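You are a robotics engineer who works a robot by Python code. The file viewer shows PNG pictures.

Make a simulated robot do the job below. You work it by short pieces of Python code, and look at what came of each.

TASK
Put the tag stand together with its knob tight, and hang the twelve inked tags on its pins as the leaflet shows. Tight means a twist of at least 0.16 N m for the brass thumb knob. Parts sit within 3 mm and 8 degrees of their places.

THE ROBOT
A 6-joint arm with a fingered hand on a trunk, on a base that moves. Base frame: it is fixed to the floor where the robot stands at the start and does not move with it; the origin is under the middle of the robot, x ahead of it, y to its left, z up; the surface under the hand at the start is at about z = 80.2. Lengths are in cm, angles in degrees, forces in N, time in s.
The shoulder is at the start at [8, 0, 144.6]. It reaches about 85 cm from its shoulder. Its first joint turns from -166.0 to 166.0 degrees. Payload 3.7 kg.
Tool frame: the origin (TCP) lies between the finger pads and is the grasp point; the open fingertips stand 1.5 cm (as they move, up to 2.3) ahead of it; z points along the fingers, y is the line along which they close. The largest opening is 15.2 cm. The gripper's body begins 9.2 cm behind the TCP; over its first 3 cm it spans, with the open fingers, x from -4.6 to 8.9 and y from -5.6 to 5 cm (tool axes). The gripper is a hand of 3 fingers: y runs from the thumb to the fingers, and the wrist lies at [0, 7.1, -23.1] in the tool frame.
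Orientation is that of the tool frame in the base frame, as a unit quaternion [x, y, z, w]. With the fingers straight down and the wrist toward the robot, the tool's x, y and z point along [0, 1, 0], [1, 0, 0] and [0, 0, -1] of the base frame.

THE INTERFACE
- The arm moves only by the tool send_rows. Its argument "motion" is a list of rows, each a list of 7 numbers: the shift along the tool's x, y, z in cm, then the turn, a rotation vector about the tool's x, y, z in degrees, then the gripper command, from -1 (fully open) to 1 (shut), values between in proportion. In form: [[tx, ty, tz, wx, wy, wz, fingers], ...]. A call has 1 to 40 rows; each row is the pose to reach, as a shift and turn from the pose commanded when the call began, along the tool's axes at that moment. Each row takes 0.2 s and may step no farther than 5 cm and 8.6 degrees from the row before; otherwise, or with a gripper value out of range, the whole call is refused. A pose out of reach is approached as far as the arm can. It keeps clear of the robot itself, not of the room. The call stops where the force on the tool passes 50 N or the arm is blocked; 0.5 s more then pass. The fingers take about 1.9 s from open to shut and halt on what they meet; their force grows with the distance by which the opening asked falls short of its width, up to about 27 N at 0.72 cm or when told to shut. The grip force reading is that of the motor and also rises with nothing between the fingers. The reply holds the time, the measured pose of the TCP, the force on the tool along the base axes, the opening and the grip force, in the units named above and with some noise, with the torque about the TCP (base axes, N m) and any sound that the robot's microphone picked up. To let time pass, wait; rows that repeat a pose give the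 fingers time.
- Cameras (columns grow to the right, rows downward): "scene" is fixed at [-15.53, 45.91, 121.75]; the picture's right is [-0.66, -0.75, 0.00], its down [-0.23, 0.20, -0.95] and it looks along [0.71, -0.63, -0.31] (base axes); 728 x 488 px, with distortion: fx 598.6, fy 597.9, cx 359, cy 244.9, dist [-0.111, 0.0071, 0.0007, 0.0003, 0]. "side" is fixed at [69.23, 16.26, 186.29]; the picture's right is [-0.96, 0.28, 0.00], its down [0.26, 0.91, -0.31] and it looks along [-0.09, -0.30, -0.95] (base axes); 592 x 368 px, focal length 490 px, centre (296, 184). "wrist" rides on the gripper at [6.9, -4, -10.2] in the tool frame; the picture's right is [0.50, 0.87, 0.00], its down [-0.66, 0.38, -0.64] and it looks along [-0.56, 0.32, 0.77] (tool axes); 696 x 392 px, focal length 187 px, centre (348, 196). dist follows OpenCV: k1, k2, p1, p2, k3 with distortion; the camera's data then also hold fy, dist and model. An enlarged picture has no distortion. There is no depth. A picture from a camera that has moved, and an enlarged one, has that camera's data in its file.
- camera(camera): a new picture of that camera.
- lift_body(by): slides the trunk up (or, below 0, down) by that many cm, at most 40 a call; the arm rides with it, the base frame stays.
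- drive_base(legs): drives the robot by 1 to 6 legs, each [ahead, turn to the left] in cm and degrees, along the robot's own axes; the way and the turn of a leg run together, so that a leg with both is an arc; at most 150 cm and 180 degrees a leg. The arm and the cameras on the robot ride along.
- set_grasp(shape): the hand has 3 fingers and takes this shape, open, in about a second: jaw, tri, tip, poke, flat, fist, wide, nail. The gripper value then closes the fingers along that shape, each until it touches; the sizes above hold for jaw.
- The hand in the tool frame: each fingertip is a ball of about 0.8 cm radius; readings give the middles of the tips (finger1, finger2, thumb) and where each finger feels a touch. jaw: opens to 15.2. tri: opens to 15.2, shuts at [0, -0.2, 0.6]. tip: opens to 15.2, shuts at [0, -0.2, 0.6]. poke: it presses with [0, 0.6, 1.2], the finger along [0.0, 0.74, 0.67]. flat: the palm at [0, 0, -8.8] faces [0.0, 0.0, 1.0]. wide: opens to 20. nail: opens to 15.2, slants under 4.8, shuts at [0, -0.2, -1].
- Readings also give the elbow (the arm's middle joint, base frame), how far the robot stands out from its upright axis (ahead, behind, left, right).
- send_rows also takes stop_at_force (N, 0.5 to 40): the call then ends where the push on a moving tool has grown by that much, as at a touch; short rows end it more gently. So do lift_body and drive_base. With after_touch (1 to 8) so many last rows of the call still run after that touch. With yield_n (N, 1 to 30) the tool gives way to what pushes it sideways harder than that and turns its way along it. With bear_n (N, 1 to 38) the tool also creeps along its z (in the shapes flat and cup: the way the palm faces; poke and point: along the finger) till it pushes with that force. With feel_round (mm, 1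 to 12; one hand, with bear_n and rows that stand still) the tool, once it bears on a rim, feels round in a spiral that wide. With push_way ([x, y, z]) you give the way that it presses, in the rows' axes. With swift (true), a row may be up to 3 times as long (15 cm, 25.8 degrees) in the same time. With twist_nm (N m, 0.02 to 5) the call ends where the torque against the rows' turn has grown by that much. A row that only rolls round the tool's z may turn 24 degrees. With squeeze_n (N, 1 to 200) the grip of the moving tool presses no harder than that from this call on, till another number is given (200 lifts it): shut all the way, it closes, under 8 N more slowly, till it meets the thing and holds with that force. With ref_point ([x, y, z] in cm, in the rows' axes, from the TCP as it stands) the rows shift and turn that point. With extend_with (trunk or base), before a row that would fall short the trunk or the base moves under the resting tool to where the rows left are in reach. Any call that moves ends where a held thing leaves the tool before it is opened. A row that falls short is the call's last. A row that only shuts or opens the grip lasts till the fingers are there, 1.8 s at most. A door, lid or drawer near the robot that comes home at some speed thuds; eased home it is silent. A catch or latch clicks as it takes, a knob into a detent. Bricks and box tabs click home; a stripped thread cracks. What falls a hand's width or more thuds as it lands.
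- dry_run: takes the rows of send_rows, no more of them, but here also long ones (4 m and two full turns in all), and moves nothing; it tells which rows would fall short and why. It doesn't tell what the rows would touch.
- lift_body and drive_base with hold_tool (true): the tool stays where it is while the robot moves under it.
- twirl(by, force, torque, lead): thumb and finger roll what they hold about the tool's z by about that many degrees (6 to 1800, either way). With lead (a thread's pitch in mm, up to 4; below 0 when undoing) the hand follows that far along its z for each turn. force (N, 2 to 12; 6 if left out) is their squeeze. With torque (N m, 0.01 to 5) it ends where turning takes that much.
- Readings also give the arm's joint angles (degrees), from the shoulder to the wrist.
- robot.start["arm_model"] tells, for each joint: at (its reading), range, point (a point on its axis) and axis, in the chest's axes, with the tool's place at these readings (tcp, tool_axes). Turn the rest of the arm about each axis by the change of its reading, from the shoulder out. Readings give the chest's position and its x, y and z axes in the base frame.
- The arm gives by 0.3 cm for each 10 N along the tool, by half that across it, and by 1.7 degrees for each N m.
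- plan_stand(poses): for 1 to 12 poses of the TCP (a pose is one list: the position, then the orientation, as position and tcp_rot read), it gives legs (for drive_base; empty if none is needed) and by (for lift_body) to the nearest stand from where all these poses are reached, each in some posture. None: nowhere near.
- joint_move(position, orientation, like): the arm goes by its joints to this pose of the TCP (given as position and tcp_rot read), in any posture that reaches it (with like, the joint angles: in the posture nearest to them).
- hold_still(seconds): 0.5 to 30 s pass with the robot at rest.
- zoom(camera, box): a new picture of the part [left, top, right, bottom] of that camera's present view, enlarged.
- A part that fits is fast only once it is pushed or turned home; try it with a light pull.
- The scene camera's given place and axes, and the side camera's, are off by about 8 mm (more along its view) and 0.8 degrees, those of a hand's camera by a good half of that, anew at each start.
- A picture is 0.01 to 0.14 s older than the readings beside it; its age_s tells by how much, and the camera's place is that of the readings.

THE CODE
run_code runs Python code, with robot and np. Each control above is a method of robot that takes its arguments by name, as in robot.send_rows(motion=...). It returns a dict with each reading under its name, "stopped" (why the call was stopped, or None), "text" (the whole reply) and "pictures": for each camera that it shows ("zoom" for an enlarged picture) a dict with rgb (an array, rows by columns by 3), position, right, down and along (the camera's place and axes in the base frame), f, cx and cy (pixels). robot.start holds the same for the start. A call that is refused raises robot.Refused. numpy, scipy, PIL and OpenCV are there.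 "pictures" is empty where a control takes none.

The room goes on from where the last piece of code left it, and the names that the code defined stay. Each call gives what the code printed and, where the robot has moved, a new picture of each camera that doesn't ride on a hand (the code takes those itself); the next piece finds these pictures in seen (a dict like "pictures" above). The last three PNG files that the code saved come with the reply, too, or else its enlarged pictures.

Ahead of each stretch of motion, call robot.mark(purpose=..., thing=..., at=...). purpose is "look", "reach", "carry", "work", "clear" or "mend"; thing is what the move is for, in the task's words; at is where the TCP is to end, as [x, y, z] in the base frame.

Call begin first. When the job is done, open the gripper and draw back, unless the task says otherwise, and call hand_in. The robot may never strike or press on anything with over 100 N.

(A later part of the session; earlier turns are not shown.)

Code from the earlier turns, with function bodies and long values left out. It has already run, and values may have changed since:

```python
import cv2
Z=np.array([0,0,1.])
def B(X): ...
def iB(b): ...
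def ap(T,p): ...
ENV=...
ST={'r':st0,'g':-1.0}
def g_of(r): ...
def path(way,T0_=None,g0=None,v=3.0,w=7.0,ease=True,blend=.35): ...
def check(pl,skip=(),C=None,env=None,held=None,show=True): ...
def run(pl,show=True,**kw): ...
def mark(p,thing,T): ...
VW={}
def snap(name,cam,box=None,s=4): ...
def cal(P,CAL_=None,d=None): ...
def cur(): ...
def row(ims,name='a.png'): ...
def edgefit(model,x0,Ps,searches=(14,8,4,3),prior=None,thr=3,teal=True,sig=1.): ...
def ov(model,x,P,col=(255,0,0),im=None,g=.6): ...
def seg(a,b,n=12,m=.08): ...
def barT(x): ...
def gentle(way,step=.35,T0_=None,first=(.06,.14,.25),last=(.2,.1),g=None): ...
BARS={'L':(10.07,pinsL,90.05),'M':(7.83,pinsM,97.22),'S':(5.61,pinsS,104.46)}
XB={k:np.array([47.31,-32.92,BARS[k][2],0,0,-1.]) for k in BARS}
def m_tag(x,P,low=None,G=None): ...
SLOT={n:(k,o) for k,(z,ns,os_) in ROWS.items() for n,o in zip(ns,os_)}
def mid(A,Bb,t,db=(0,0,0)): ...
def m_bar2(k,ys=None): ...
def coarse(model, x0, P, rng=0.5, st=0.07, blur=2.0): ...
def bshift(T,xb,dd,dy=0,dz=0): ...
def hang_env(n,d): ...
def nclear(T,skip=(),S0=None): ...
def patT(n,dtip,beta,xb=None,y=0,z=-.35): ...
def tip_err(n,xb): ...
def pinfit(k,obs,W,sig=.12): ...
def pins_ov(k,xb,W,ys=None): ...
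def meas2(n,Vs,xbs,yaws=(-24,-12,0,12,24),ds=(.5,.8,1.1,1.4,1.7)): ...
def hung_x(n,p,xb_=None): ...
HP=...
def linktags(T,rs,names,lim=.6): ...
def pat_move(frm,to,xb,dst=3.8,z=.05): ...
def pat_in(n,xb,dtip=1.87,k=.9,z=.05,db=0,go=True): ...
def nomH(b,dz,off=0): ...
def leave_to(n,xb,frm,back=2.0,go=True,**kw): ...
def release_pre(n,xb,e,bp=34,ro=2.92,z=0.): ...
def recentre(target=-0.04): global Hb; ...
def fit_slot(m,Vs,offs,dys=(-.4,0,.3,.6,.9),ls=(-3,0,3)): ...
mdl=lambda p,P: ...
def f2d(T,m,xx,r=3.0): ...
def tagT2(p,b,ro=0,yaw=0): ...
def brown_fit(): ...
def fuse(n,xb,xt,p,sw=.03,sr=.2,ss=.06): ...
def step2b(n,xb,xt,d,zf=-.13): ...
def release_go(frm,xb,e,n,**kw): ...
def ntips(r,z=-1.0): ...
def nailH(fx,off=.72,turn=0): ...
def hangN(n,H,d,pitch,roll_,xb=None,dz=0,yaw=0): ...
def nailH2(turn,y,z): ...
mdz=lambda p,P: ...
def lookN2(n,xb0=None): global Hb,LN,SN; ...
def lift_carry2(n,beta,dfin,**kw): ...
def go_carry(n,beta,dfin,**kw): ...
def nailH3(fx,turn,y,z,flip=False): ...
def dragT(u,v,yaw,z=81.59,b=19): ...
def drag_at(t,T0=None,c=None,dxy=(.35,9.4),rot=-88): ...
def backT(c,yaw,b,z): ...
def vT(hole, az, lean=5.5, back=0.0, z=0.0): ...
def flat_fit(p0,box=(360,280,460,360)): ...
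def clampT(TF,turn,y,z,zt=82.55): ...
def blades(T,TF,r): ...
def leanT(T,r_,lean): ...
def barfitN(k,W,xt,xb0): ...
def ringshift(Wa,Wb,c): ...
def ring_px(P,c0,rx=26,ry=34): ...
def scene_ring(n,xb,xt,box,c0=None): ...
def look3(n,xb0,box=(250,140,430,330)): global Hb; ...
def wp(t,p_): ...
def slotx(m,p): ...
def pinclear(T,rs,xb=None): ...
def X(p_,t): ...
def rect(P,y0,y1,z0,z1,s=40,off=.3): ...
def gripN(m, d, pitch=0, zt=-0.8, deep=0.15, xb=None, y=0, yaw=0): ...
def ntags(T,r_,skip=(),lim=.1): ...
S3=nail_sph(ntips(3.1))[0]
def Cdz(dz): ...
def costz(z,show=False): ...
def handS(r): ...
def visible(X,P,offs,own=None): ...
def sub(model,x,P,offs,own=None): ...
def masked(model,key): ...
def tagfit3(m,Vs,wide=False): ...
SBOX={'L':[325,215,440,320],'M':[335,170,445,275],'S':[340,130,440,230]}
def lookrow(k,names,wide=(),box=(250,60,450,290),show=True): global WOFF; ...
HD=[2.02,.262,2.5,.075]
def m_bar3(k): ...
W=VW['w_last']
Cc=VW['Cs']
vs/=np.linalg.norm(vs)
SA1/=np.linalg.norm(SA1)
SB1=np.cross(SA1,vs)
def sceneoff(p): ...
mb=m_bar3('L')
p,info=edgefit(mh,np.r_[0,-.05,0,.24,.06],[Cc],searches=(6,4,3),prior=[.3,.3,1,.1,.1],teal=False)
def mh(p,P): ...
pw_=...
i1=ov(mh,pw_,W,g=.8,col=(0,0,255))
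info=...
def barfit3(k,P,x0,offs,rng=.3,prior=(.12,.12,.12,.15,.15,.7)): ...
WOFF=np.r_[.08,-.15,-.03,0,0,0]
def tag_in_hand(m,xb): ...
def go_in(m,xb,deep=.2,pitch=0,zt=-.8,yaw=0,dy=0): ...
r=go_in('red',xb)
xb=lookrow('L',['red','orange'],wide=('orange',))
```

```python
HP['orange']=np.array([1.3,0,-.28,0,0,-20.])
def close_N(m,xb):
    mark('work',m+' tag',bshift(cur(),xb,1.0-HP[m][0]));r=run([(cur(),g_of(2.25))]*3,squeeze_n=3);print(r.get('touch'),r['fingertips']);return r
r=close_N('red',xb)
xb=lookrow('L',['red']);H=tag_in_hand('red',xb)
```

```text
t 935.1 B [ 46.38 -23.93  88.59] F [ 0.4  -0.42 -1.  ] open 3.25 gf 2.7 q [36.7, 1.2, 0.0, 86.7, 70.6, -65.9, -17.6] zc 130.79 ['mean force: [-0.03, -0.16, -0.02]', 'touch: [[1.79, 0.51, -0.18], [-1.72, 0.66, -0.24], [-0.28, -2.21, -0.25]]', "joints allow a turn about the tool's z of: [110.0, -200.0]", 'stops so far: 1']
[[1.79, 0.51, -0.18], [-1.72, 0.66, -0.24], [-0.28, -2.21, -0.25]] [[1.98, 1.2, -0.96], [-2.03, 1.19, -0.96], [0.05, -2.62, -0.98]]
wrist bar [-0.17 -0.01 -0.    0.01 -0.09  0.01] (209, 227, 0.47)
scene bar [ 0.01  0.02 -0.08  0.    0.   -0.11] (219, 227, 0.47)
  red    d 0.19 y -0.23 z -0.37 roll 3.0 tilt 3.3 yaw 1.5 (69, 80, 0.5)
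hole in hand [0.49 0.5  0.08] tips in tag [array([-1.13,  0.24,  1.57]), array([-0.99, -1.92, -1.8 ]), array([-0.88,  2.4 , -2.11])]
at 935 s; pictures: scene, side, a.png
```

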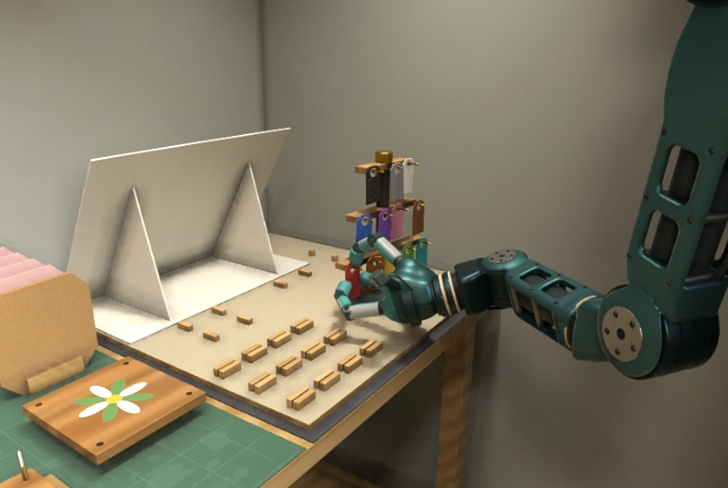

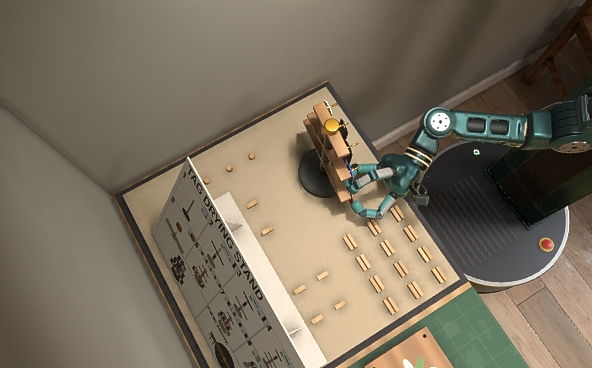

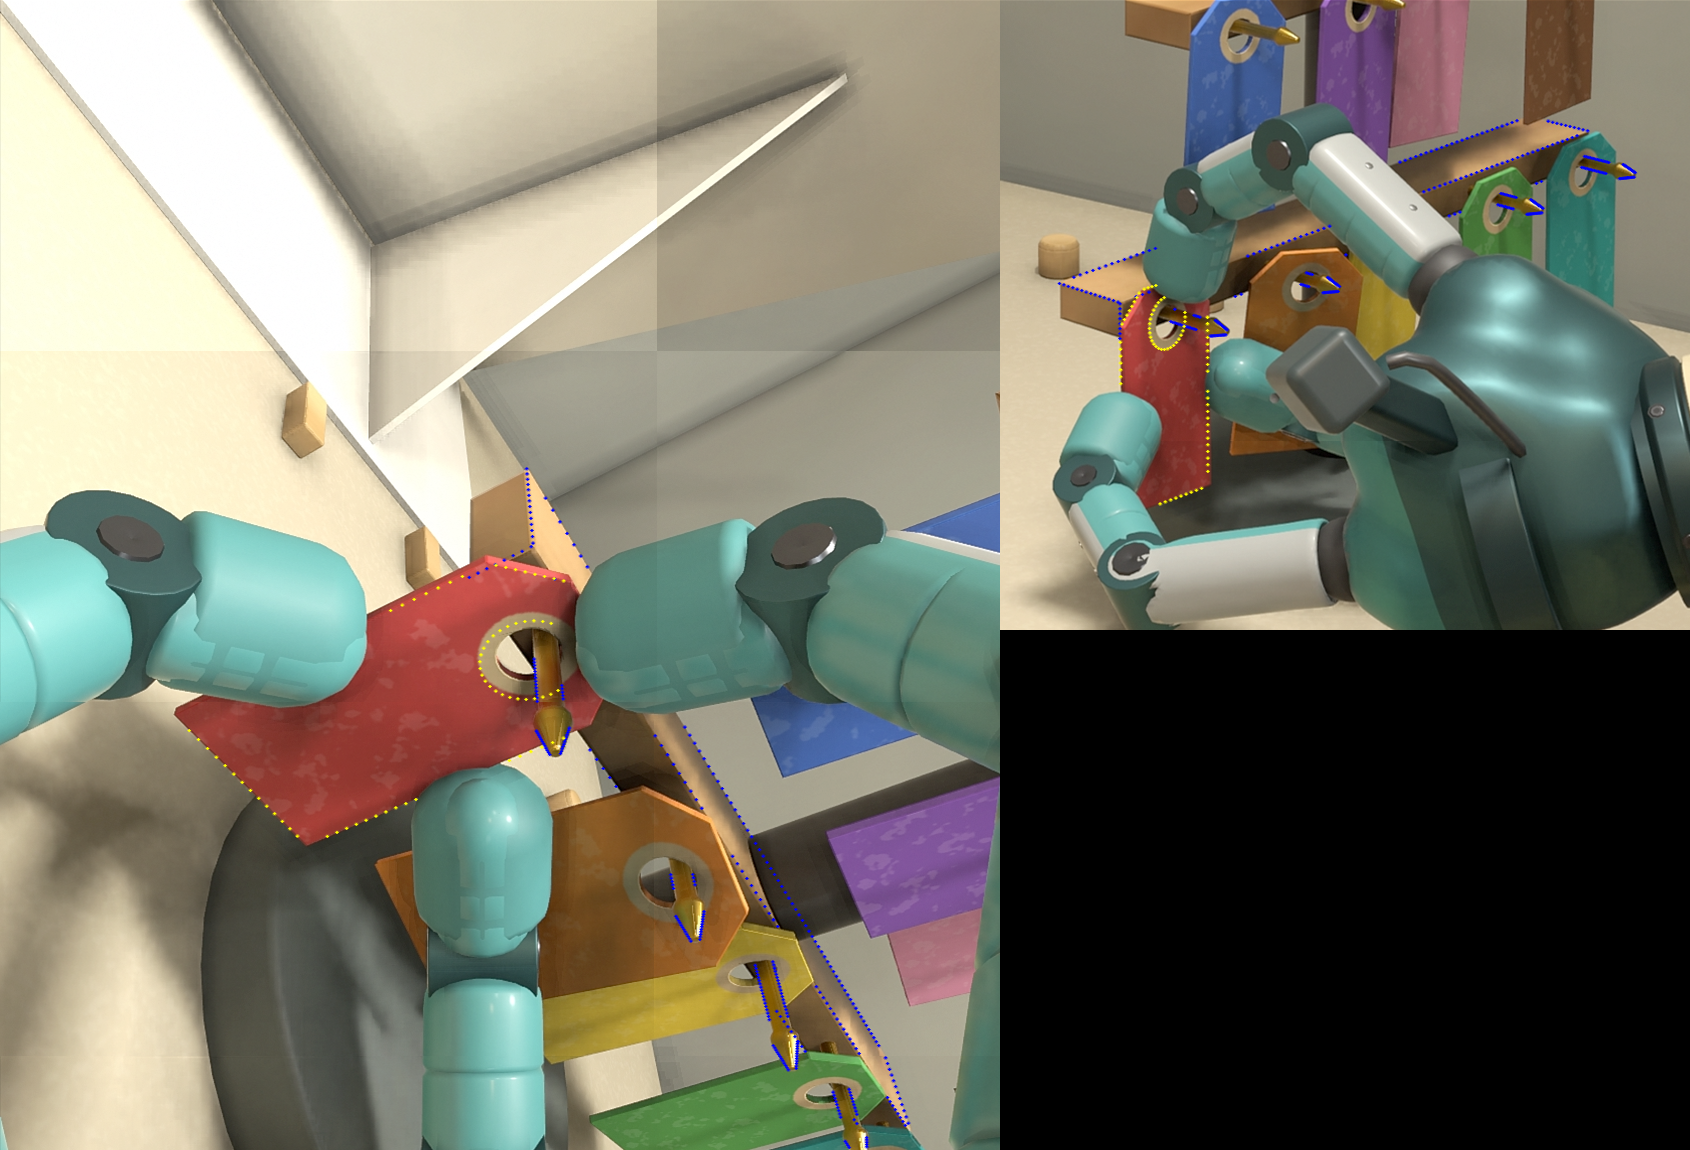

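```python
def tagfit3(m,Vs,wide=False):
    k,o=SLOT[m];md0=lambda p,P:m_tag(hung_x(m,p,P['offs'][k]),P);res_=[];p0=HP[m].copy();pri=[.4,.12,.05,5,1.5,9]
    if wide=='held':starts=[p0+[dd,dy,dz,0,0,0] for dd in(-.2,0,.2) for dy,dz in((0,0),(.12,0),(-.12,0),(0,.12),(0,-.12))];pri=[.4,.3,.3,5,5,5]
    elif wide:starts=[p0]+[np.array([d_,0,-.28,0,0,yw]) for d_ in np.unique(np.clip(p0[0]+np.array([-.5,-.25,0,.25]),.2,1.75)) for yw in(-40,-30,-20,-10,0,10,20,30,40)]
    else:starts=[p0+[dd,0,0,0,0,0] for dd in(0,-.15,.15)]
    for p_ in starts:
        for P in Vs:P['tc']=ap(np.linalg.inv(barT(hung_x(m,p_,P['offs'][k]))),cal(P)['position']);P['kt']=sub(md0,p_,P,P['offs'],m)
        Vv_=[P for P in Vs if any(k_.any() for k_ in P['kt'])]
        if not Vv_:continue
        nv=sum(k_.sum() for P in Vv_ for k_ in P['kt'])
        p,info=edgefit(masked(md0,'kt'),p_,Vv_,searches=(8,5,3),prior=pri,teal=False);res_.append((info[0]/(nv+20)-.2*info[2],p,info,nv))
    if not res_:print(m,'hidden');return
    _,p,info,nv=max(res_,key=lambda a:a[0]);HP[m]=p;hang_env(m,float(p[0]));print('  %-6s d %.2f y %.2f z %.2f roll %.1f tilt %.1f yaw %.1f'%(m,*p),info,nv)
    for P in Vs:
        P['tc']=ap(np.linalg.inv(barT(hung_x(m,p,P['offs'][k]))),cal(P)['position']);P['kt']=sub(md0,p,P,P['offs'],m)
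        if any(k_.any() for k_ in P['kt']):P['im']=ov(masked(md0,'kt'),p,P,im=P['im'],col=(255,255,0))
def lookrow(k,names,wide=(),held=(),box=(250,60,450,290),show=True):
    global WOFF
    W=snap('w_last','wrist',list(box),5);Cc=snap('Cs','scene',SBOX[k],6);hs=handS(ST['r'])
    for P,o in((W,WOFF),(Cc,np.r_[0,0,-.05,0,0,0])):
        P['hs']=hs;P['offs']={kk:XB[kk]+o for kk in XB};x,info,mm=barfit3(k,P,P['offs'][k],P['offs']);print(P['cam'],'bar',x-XB[k],info)
        dx=x-XB[k];P['offs']={kk:XB[kk]+dx*([1,1,1,0,0,0] if kk!=k else 1) for kk in XB};P['im']=ov(mm,x,P,g=.8,col=(0,0,255))
    WOFF=(W['offs'][k]-XB[k])*[1,1,1,0,0,0]
    for m in names:tagfit3(m,[W,Cc],'held' if m in held else m in wide)
    if show:row([W['im'],Cc['im']])
    return W['offs'][k]
HP['red']=np.array([.27,-.13,-.28,3,3,1.]);tagfit3('red',[VW['w_last'],VW['Cs']],'held')
def pull_N(m,xb,dt=1.05,up=.17):
    p=HP[m];Tc_=cur();dd=dt-p[0];y=-p[1]*.8
    pl=[(bshift(Tc_,xb,dd*a,y*b,up*b),ST['g']) for a,b in((.05,.7),(.3,1),(.62,1),(.9,1),(1,1),(1,1))];r=run(pl,stop_at_force=3);print(r.get('touch'))
    HP[m]=p+[dd,y,up,0,0,0];return r
r=pull_N('red',xb);xb=lookrow('L',['red'],held=('red',))
```

```text
red    d 0.41 y 0.01 z -0.24 roll 1.5 tilt 2.5 yaw 0.8 (109, 117, 0.58) 148
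t 936.5 B [ 45.71 -23.92  88.85] F [ 0.5  -0.45  0.4 ] open 3.23 gf 2.8 q [37.4, 0.3, 0.0, 88.1, 70.4, -66.8, -17.4] zc 130.79 ['touch: [[1.81, 0.51, -0.21], [-1.75, 0.71, -0.28], [-0.27, -2.23, -0.33]]', "joints allow a turn about the tool's z of: [120.0, -200.0]", 'stops so far: 1']
[[1.81, 0.51, -0.21], [-1.75, 0.71, -0.28], [-0.27, -2.23, -0.33]]
wrist bar [ 0.05 -0.23 -0.08 -0.02 -0.2  -0.3 ] (255, 270, 0.46)
scene bar [ 0.01  0.02 -0.07  0.    0.   -0.17] (216, 226, 0.48)
  red    d 1.07 y -0.02 z -0.09 roll 1.8 tilt 2.9 yaw 1.0 (124, 126, 0.53) 148
at 937 s; pictures: scene, side, a.png
```

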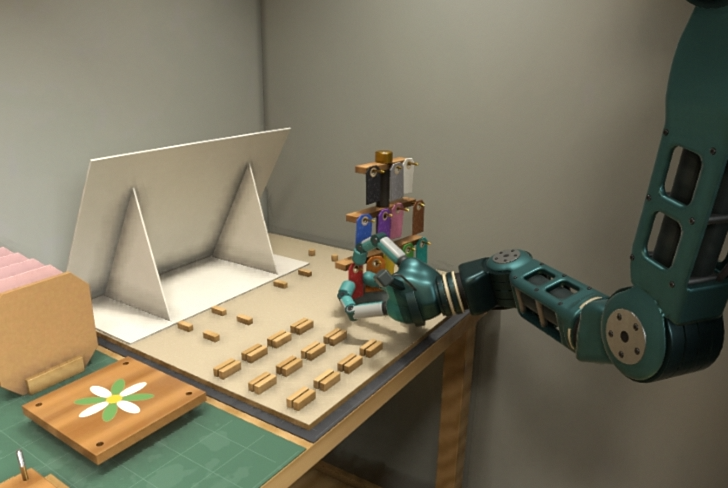

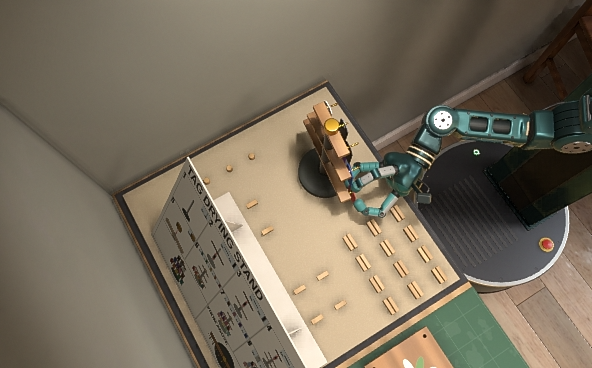

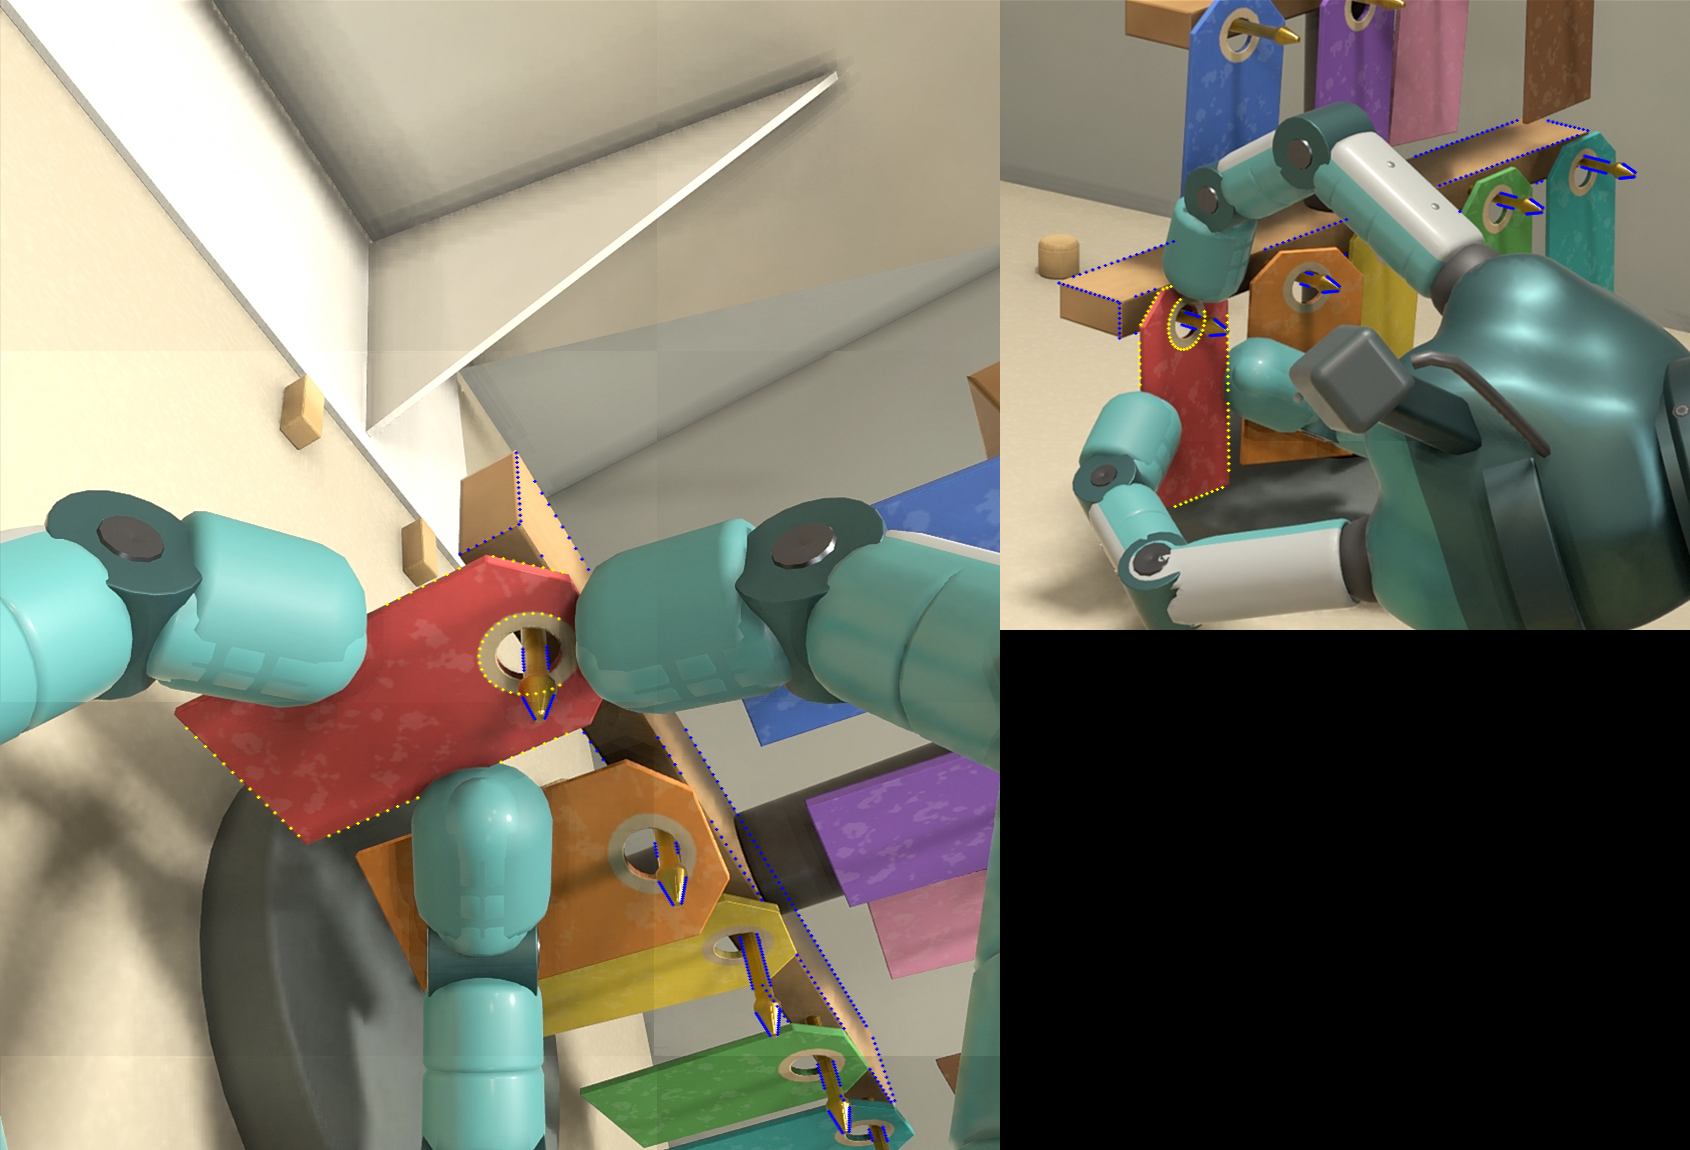

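```python
def leave_N(m,xb,nxt=None,dtr=3.55,stop=2.45,pitch=0):
    p=HP[m];Tc_=cur();g=g_of(3.1);dz=min(0,-.2-p[2]);y=-p[1];dd=np.clip(1.03-p[0],-.15,.15)
    pl=[(bshift(Tc_,xb,dd,y,dz),ST['g'])]+[(bshift(Tc_,xb,dd+d_,y,dz),g) for d_ in(0,0,.1,.5,1.2)]
    HP[m]=np.array([p[0]+dd,0,-.285,0,0,0.]);hang_env(m,float(HP[m][0]));A=pl[-1][0];Tb=bshift(A,xb,dtr-(p[0]+dd+1.2))
    mark('clear',m+' tag',Tb)
    if nxt is None:return pl+[(mid(A,Tb,.6),g),(Tb,g)]
    k2=SLOT[nxt][0];x2=XB[k2]+WOFF;Tg=gripN(nxt,HP[nxt][0],pitch,-.8,0,x2);T1=bshift(Tg,x2,dtr-HP[nxt][0]);T2=bshift(Tg,x2,max(stop,2.95-HP[nxt][0]))
    p2=path([(Tb,g),(T1,g),(T2,g)],T0_=A,g0=g,v=2.0,w=5,blend=.25);p2+=[p2[-1]]
    w=[nclear(T,tuple(SLOT),S3)[0][:2] for T,g_ in p2];wt=[min([v[1] for v in ntags(T,3.1,lim=3).values()] or [3]) for T,g_ in p2];print(w,wt)
    o,bad=check(p2,skip=tuple(ENV));assert not bad and min(a[0] for a in w)>.2
    r=run(pl);mark('reach',nxt+' tag',Tg);return run(p2)
HP['orange']=np.array([1.3,0,-.28,0,0,-33.])
r=leave_N('red',xb,'yellow')
xb=lookrow('L',['red','orange','yellow','green'],wide=('orange',),box=(220,20,450,290))
```

```text
[(1.38, 'pL4'), (1.96, 'hbrown'), (1.65, 'pL3'), (1.81, 'pL3'), (1.8, 'pL2'), (1.6, 'pL2'), (1.2, 'pL2'), (1.2, 'pL2')] [1.51, 1.43, 1.29, 1.95, 1.35, 1.29, 0.76, 0.76]
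rows 8 unreach [] clear [(9.3, 'column', 'arm', 0), (12.1, 'table', 'wrist', 0), (13.91, 'wall', 'wrist', 6), (16.94, 'hbrown', 'wrist', 0)]
  qmin [ 40.  -3.  79.  71. -81. -25.] qmax [ 53.   7.  91.  72. -69. -19.] maxstep [3. 2. 3. 0. 3. 1.]
t 938.7 B [ 44.66 -23.73  88.7 ] F [-0.03 -0.1  -0.4 ] open 4.74 gf 0.1 q [38.6, -1.4, 0.0, 89.7, 70.6, -67.8, -17.9] zc 130.79 ["joints allow a turn about the tool's z of: [120.0, -200.0]", 'stops so far: 1']
t 940.5 B [ 42.74 -32.36  88.53] F [ 0.23 -0.68  0.4 ] open 4.74 gf 0.0 q [52.2, 7.2, 0.0, 78.8, 71.9, -79.9, -24.7] zc 130.79 ["joints allow a turn about the tool's z of: [130.0, -120.0]", 'stops so far: 1']
wrist bar [ 0.01  0.02  0.03 -0.02 -0.15  0.07] (271, 286, 0.46)
scene bar [ 0.01  0.01 -0.07  0.    0.   -0.13] (234, 251, 0.48)
  red    d 0.98 y -0.12 z -0.27 roll 3.0 tilt -0.1 yaw 0.6 (182, 184, 0.43) 207
  orange d 1.32 y -0.12 z -0.27 roll 3.4 tilt 1.2 yaw -25.8 (194, 196, 0.45) 229
  yellow d 0.40 y -0.17 z -0.29 roll 5.0 tilt -0.6 yaw 2.0 (150, 152, 0.41) 185
  green  d 1.00 y 0.10 z -0.27 roll -2.5 tilt -0.2 yaw 0.2 (134, 135, 0.49) 161
at 941 s; pictures: scene, side, a.png
```

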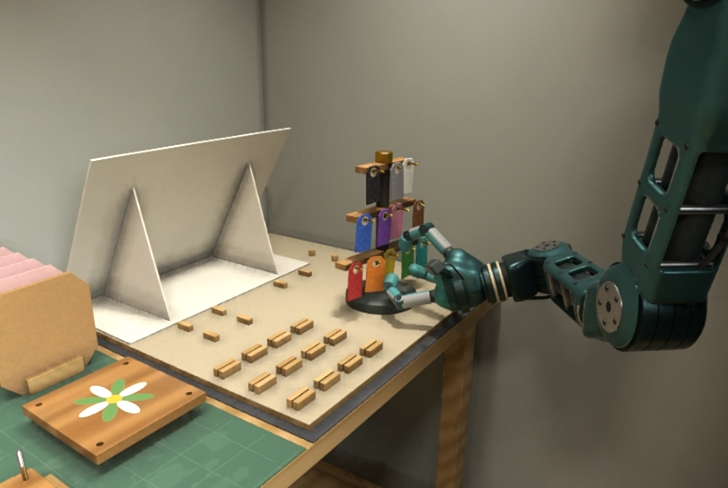

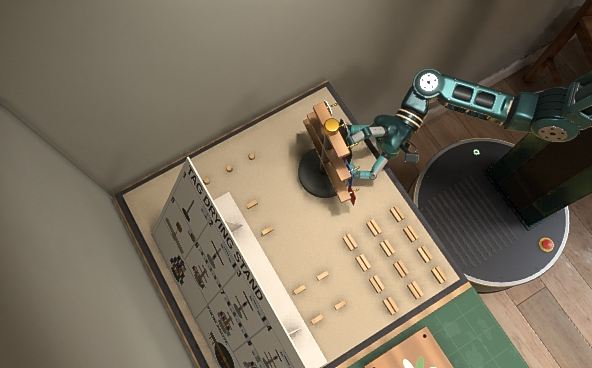

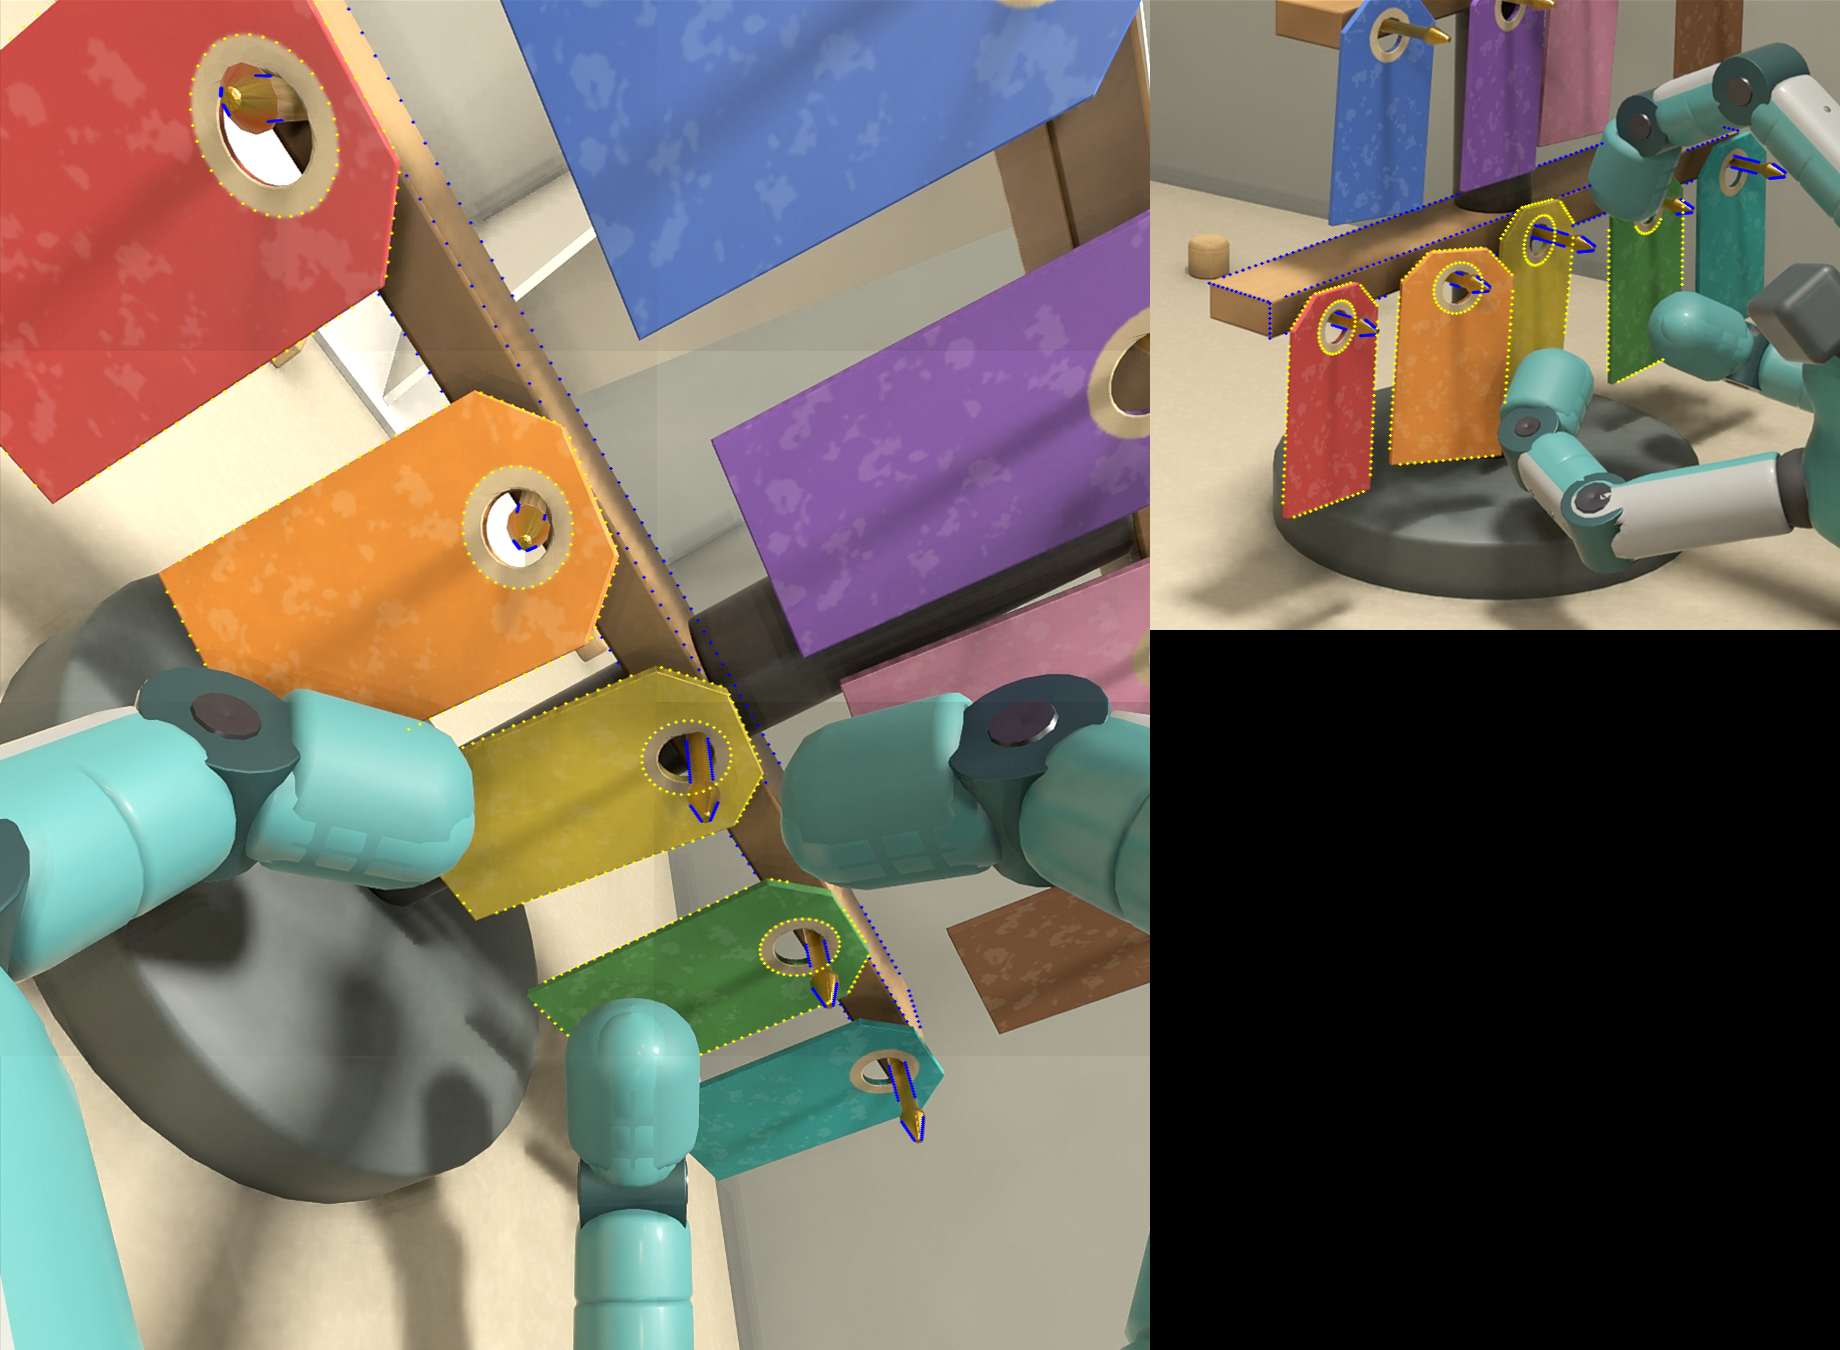

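```python
m='yellow';r=go_in(m,xb,deep=.12);print(r.get('touch'),r['fingertips'])
xb=lookrow('L',[m],box=(220,20,450,290));H=tag_in_hand(m,xb)
```

```text
t 942.9 B [ 45.15 -32.79  88.72] F [ 0.63  0.04 -0.8 ] open 4.74 gf 0.1 q [49.4, 10.4, 0.0, 74.9, 72.0, -77.0, -24.5] zc 130.79 ["joints allow a turn about the tool's z of: [130.0, -120.0]", 'stops so far: 1']
None [[2.7, 1.7, -1.01], [-2.73, 1.55, -0.96], [-0.02, -3.14, -0.93]]
wrist bar [-0.    0.05  0.04  0.02 -0.19  0.06] (263, 280, 0.54)
scene bar [-0.01  0.01 -0.08  0.    0.   -0.13] (209, 220, 0.52)
  yellow d 0.40 y -0.17 z -0.29 roll 5.3 tilt -0.3 yaw 2.2 (162, 172, 0.44) 208
hole in hand [ 0.67  0.47 -0.11] tips in tag [array([-0.88,  0.2 ,  2.37]), array([-0.97, -2.8 , -2.15]), array([-0.72,  2.58, -2.64])]
at 943 s; pictures: scene, side, a.png
```

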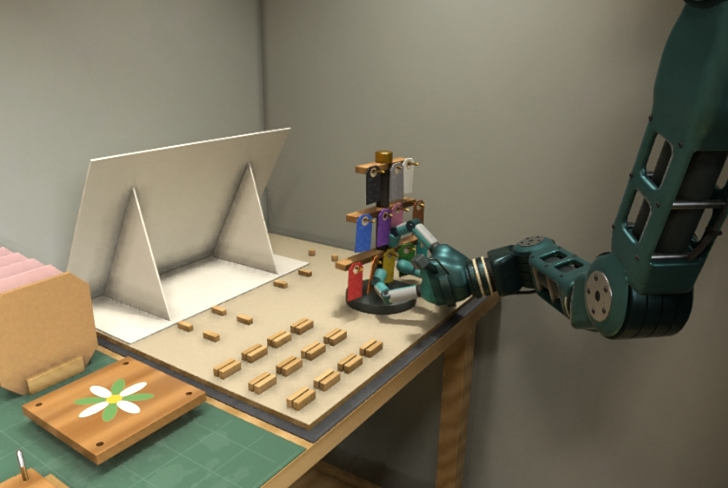

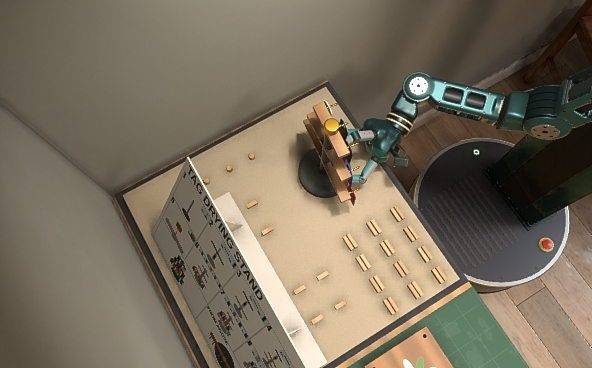

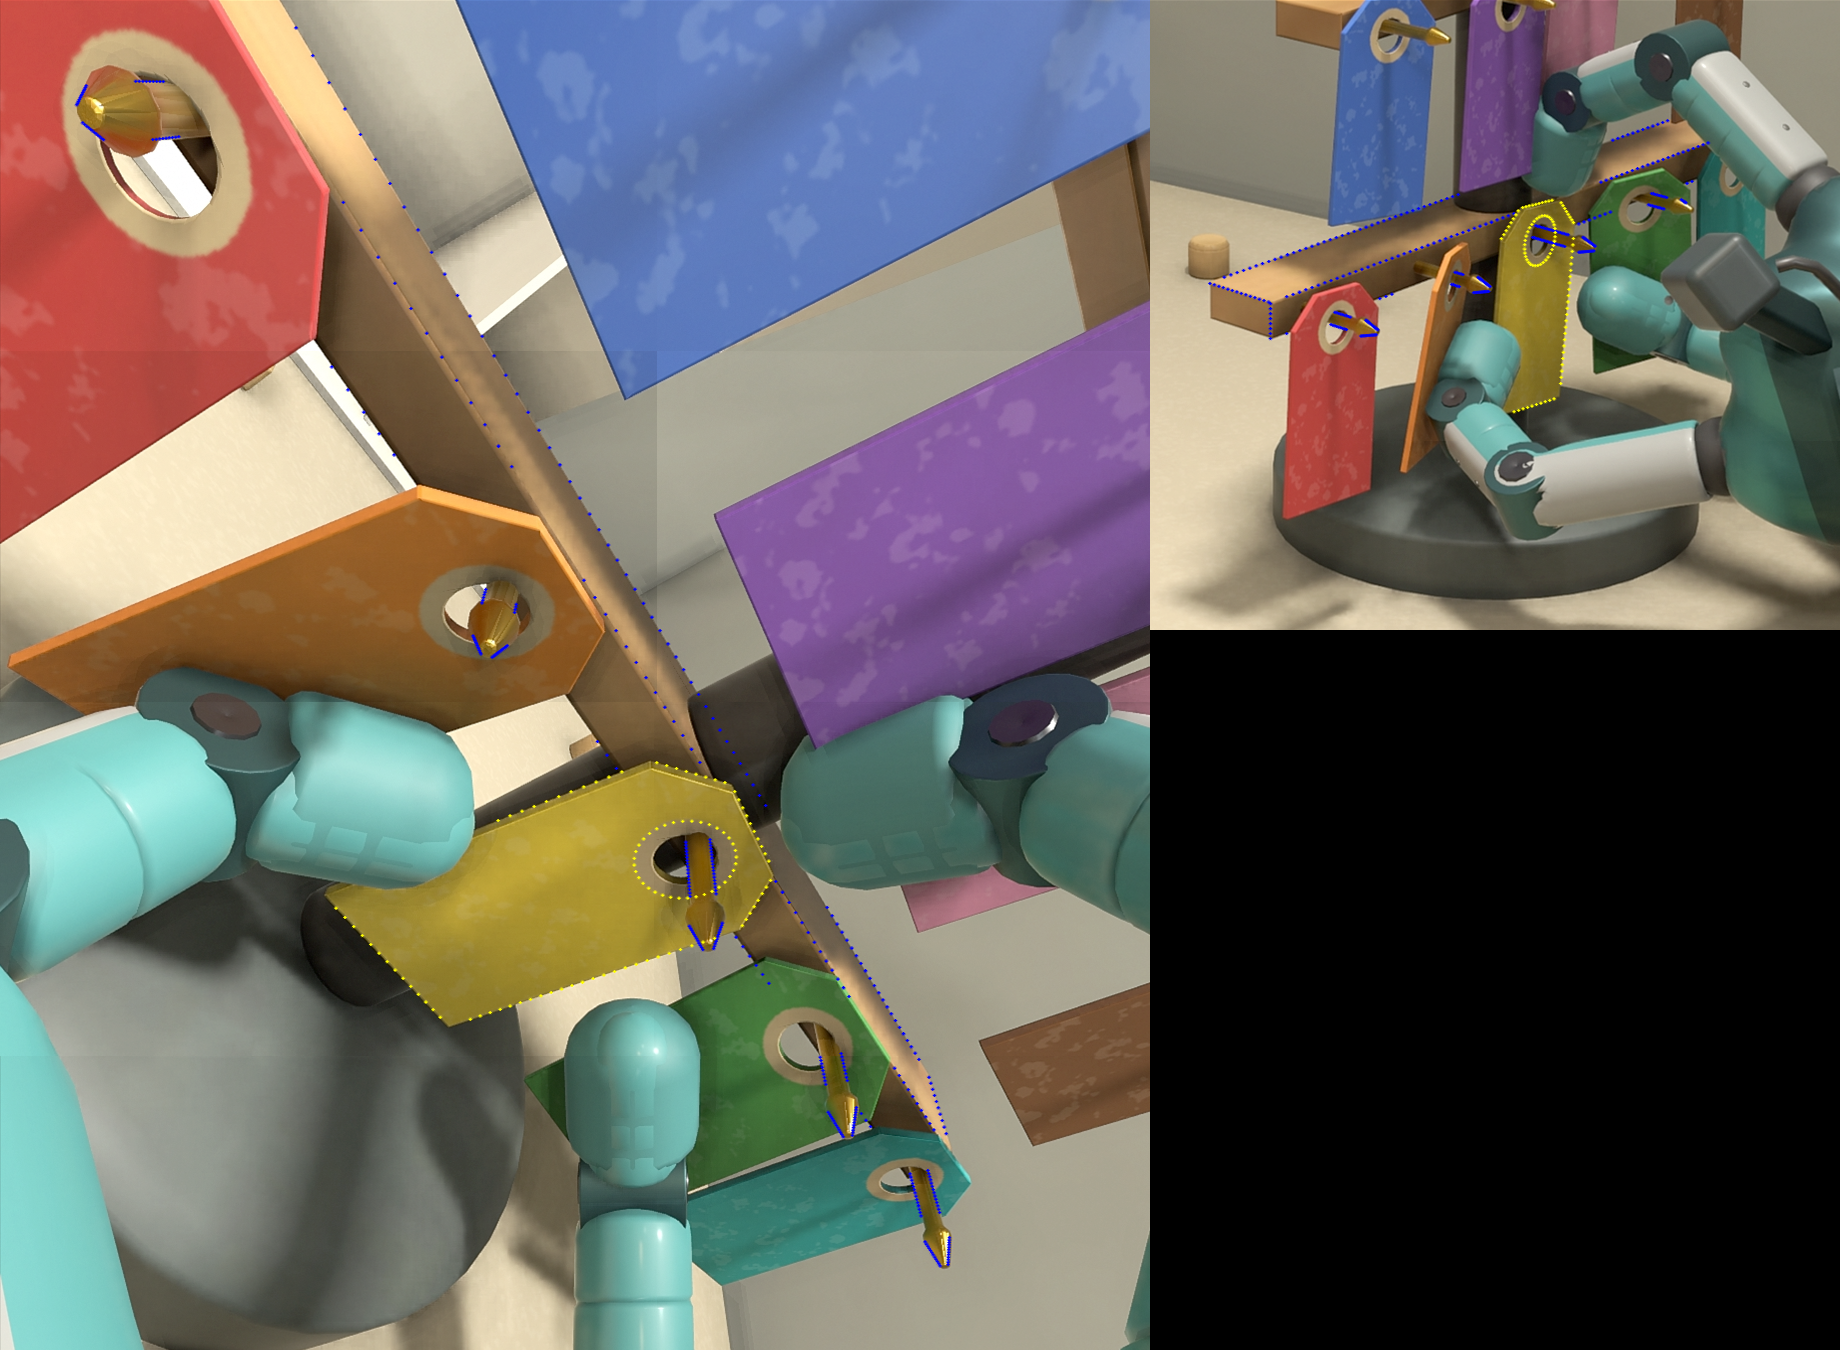

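```python
def close_N(m,xb,fw=0.,dy=0.):
    T1=bshift(cur(),xb,-fw,dy);mark('work',m+' tag',bshift(cur(),xb,1.0-HP[m][0]))
    r=run(([(T1,ST['g'])] if fw or dy else [])+[(T1,g_of(2.25))]*3,squeeze_n=3);t=r.get('touch');print(t,r['fingertips']);return t and all(a is not None for a in t)
HP['orange'][5]=25;HP['green'][5]=-20
ok=close_N(m,xb,.08,.05);HP[m]=HP[m]*[1,.3,1,.3,0,0]-[.1,0,0,0,0,0]
xb=lookrow('L',[m],held=(m,),box=(220,20,450,290))
if ok:
    r=pull_N(m,xb,1.08);xb=lookrow('L',[m],held=(m,),box=(220,20,450,290))
```

```text
t 944.5 B [ 45.21 -32.72  88.67] F [-0.24  0.27  0.7 ] open 3.43 gf 3.1 q [49.2, 10.4, 0.0, 74.8, 72.0, -76.9, -24.5] zc 130.79 ['mean force: [-0.11, -0.23, 0.1]', 'touch: [[1.94, 0.51, -0.33], [-1.89, 0.56, -0.3], [-0.36, -2.37, -0.38]]', "joints allow a turn about the tool's z of: [130.0, -120.0]", 'stops so far: 1']
[[1.94, 0.51, -0.33], [-1.89, 0.56, -0.3], [-0.36, -2.37, -0.38]] [[2.15, 1.17, -1.12], [-2.1, 1.17, -1.03], [-0.05, -2.71, -1.05]]
wrist bar [-0.03 -0.1   0.16 -0.03 -0.27  0.01] (265, 272, 0.52)
scene bar [-0.01  0.01 -0.08  0.    0.   -0.16] (220, 238, 0.57)
  yellow d 0.31 y -0.02 z -0.27 roll 3.7 tilt 1.7 yaw 1.2 (127, 130, 0.43) 161
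t 946.1 B [ 44.45 -32.46  88.88] F [ 0.38  0.62 -0.4 ] open 3.34 gf 2.7 q [50.0, 9.2, 0.0, 76.8, 71.8, -77.9, -23.9] zc 130.79 ['touch: [-, [-1.92, 0.47, -0.25], [-0.3, -2.14, -0.31]]', "joints allow a turn about the tool's z of: [130.0, -120.0]", 'stops so far: 1']
[None, [-1.92, 0.47, -0.25], [-0.3, -2.14, -0.31]]
wrist bar [ 0.02 -0.07 -0.05  0.11 -0.2   0.01] (220, 231, 0.49)
scene bar [-0.    0.01 -0.07  0.    0.   -0.17] (217, 228, 0.63)
  yellow d 1.09 y 0.04 z -0.07 roll 3.8 tilt 1.4 yaw 2.5 (119, 123, 0.4) 153
at 946 s; pictures: scene, side, a.png
```

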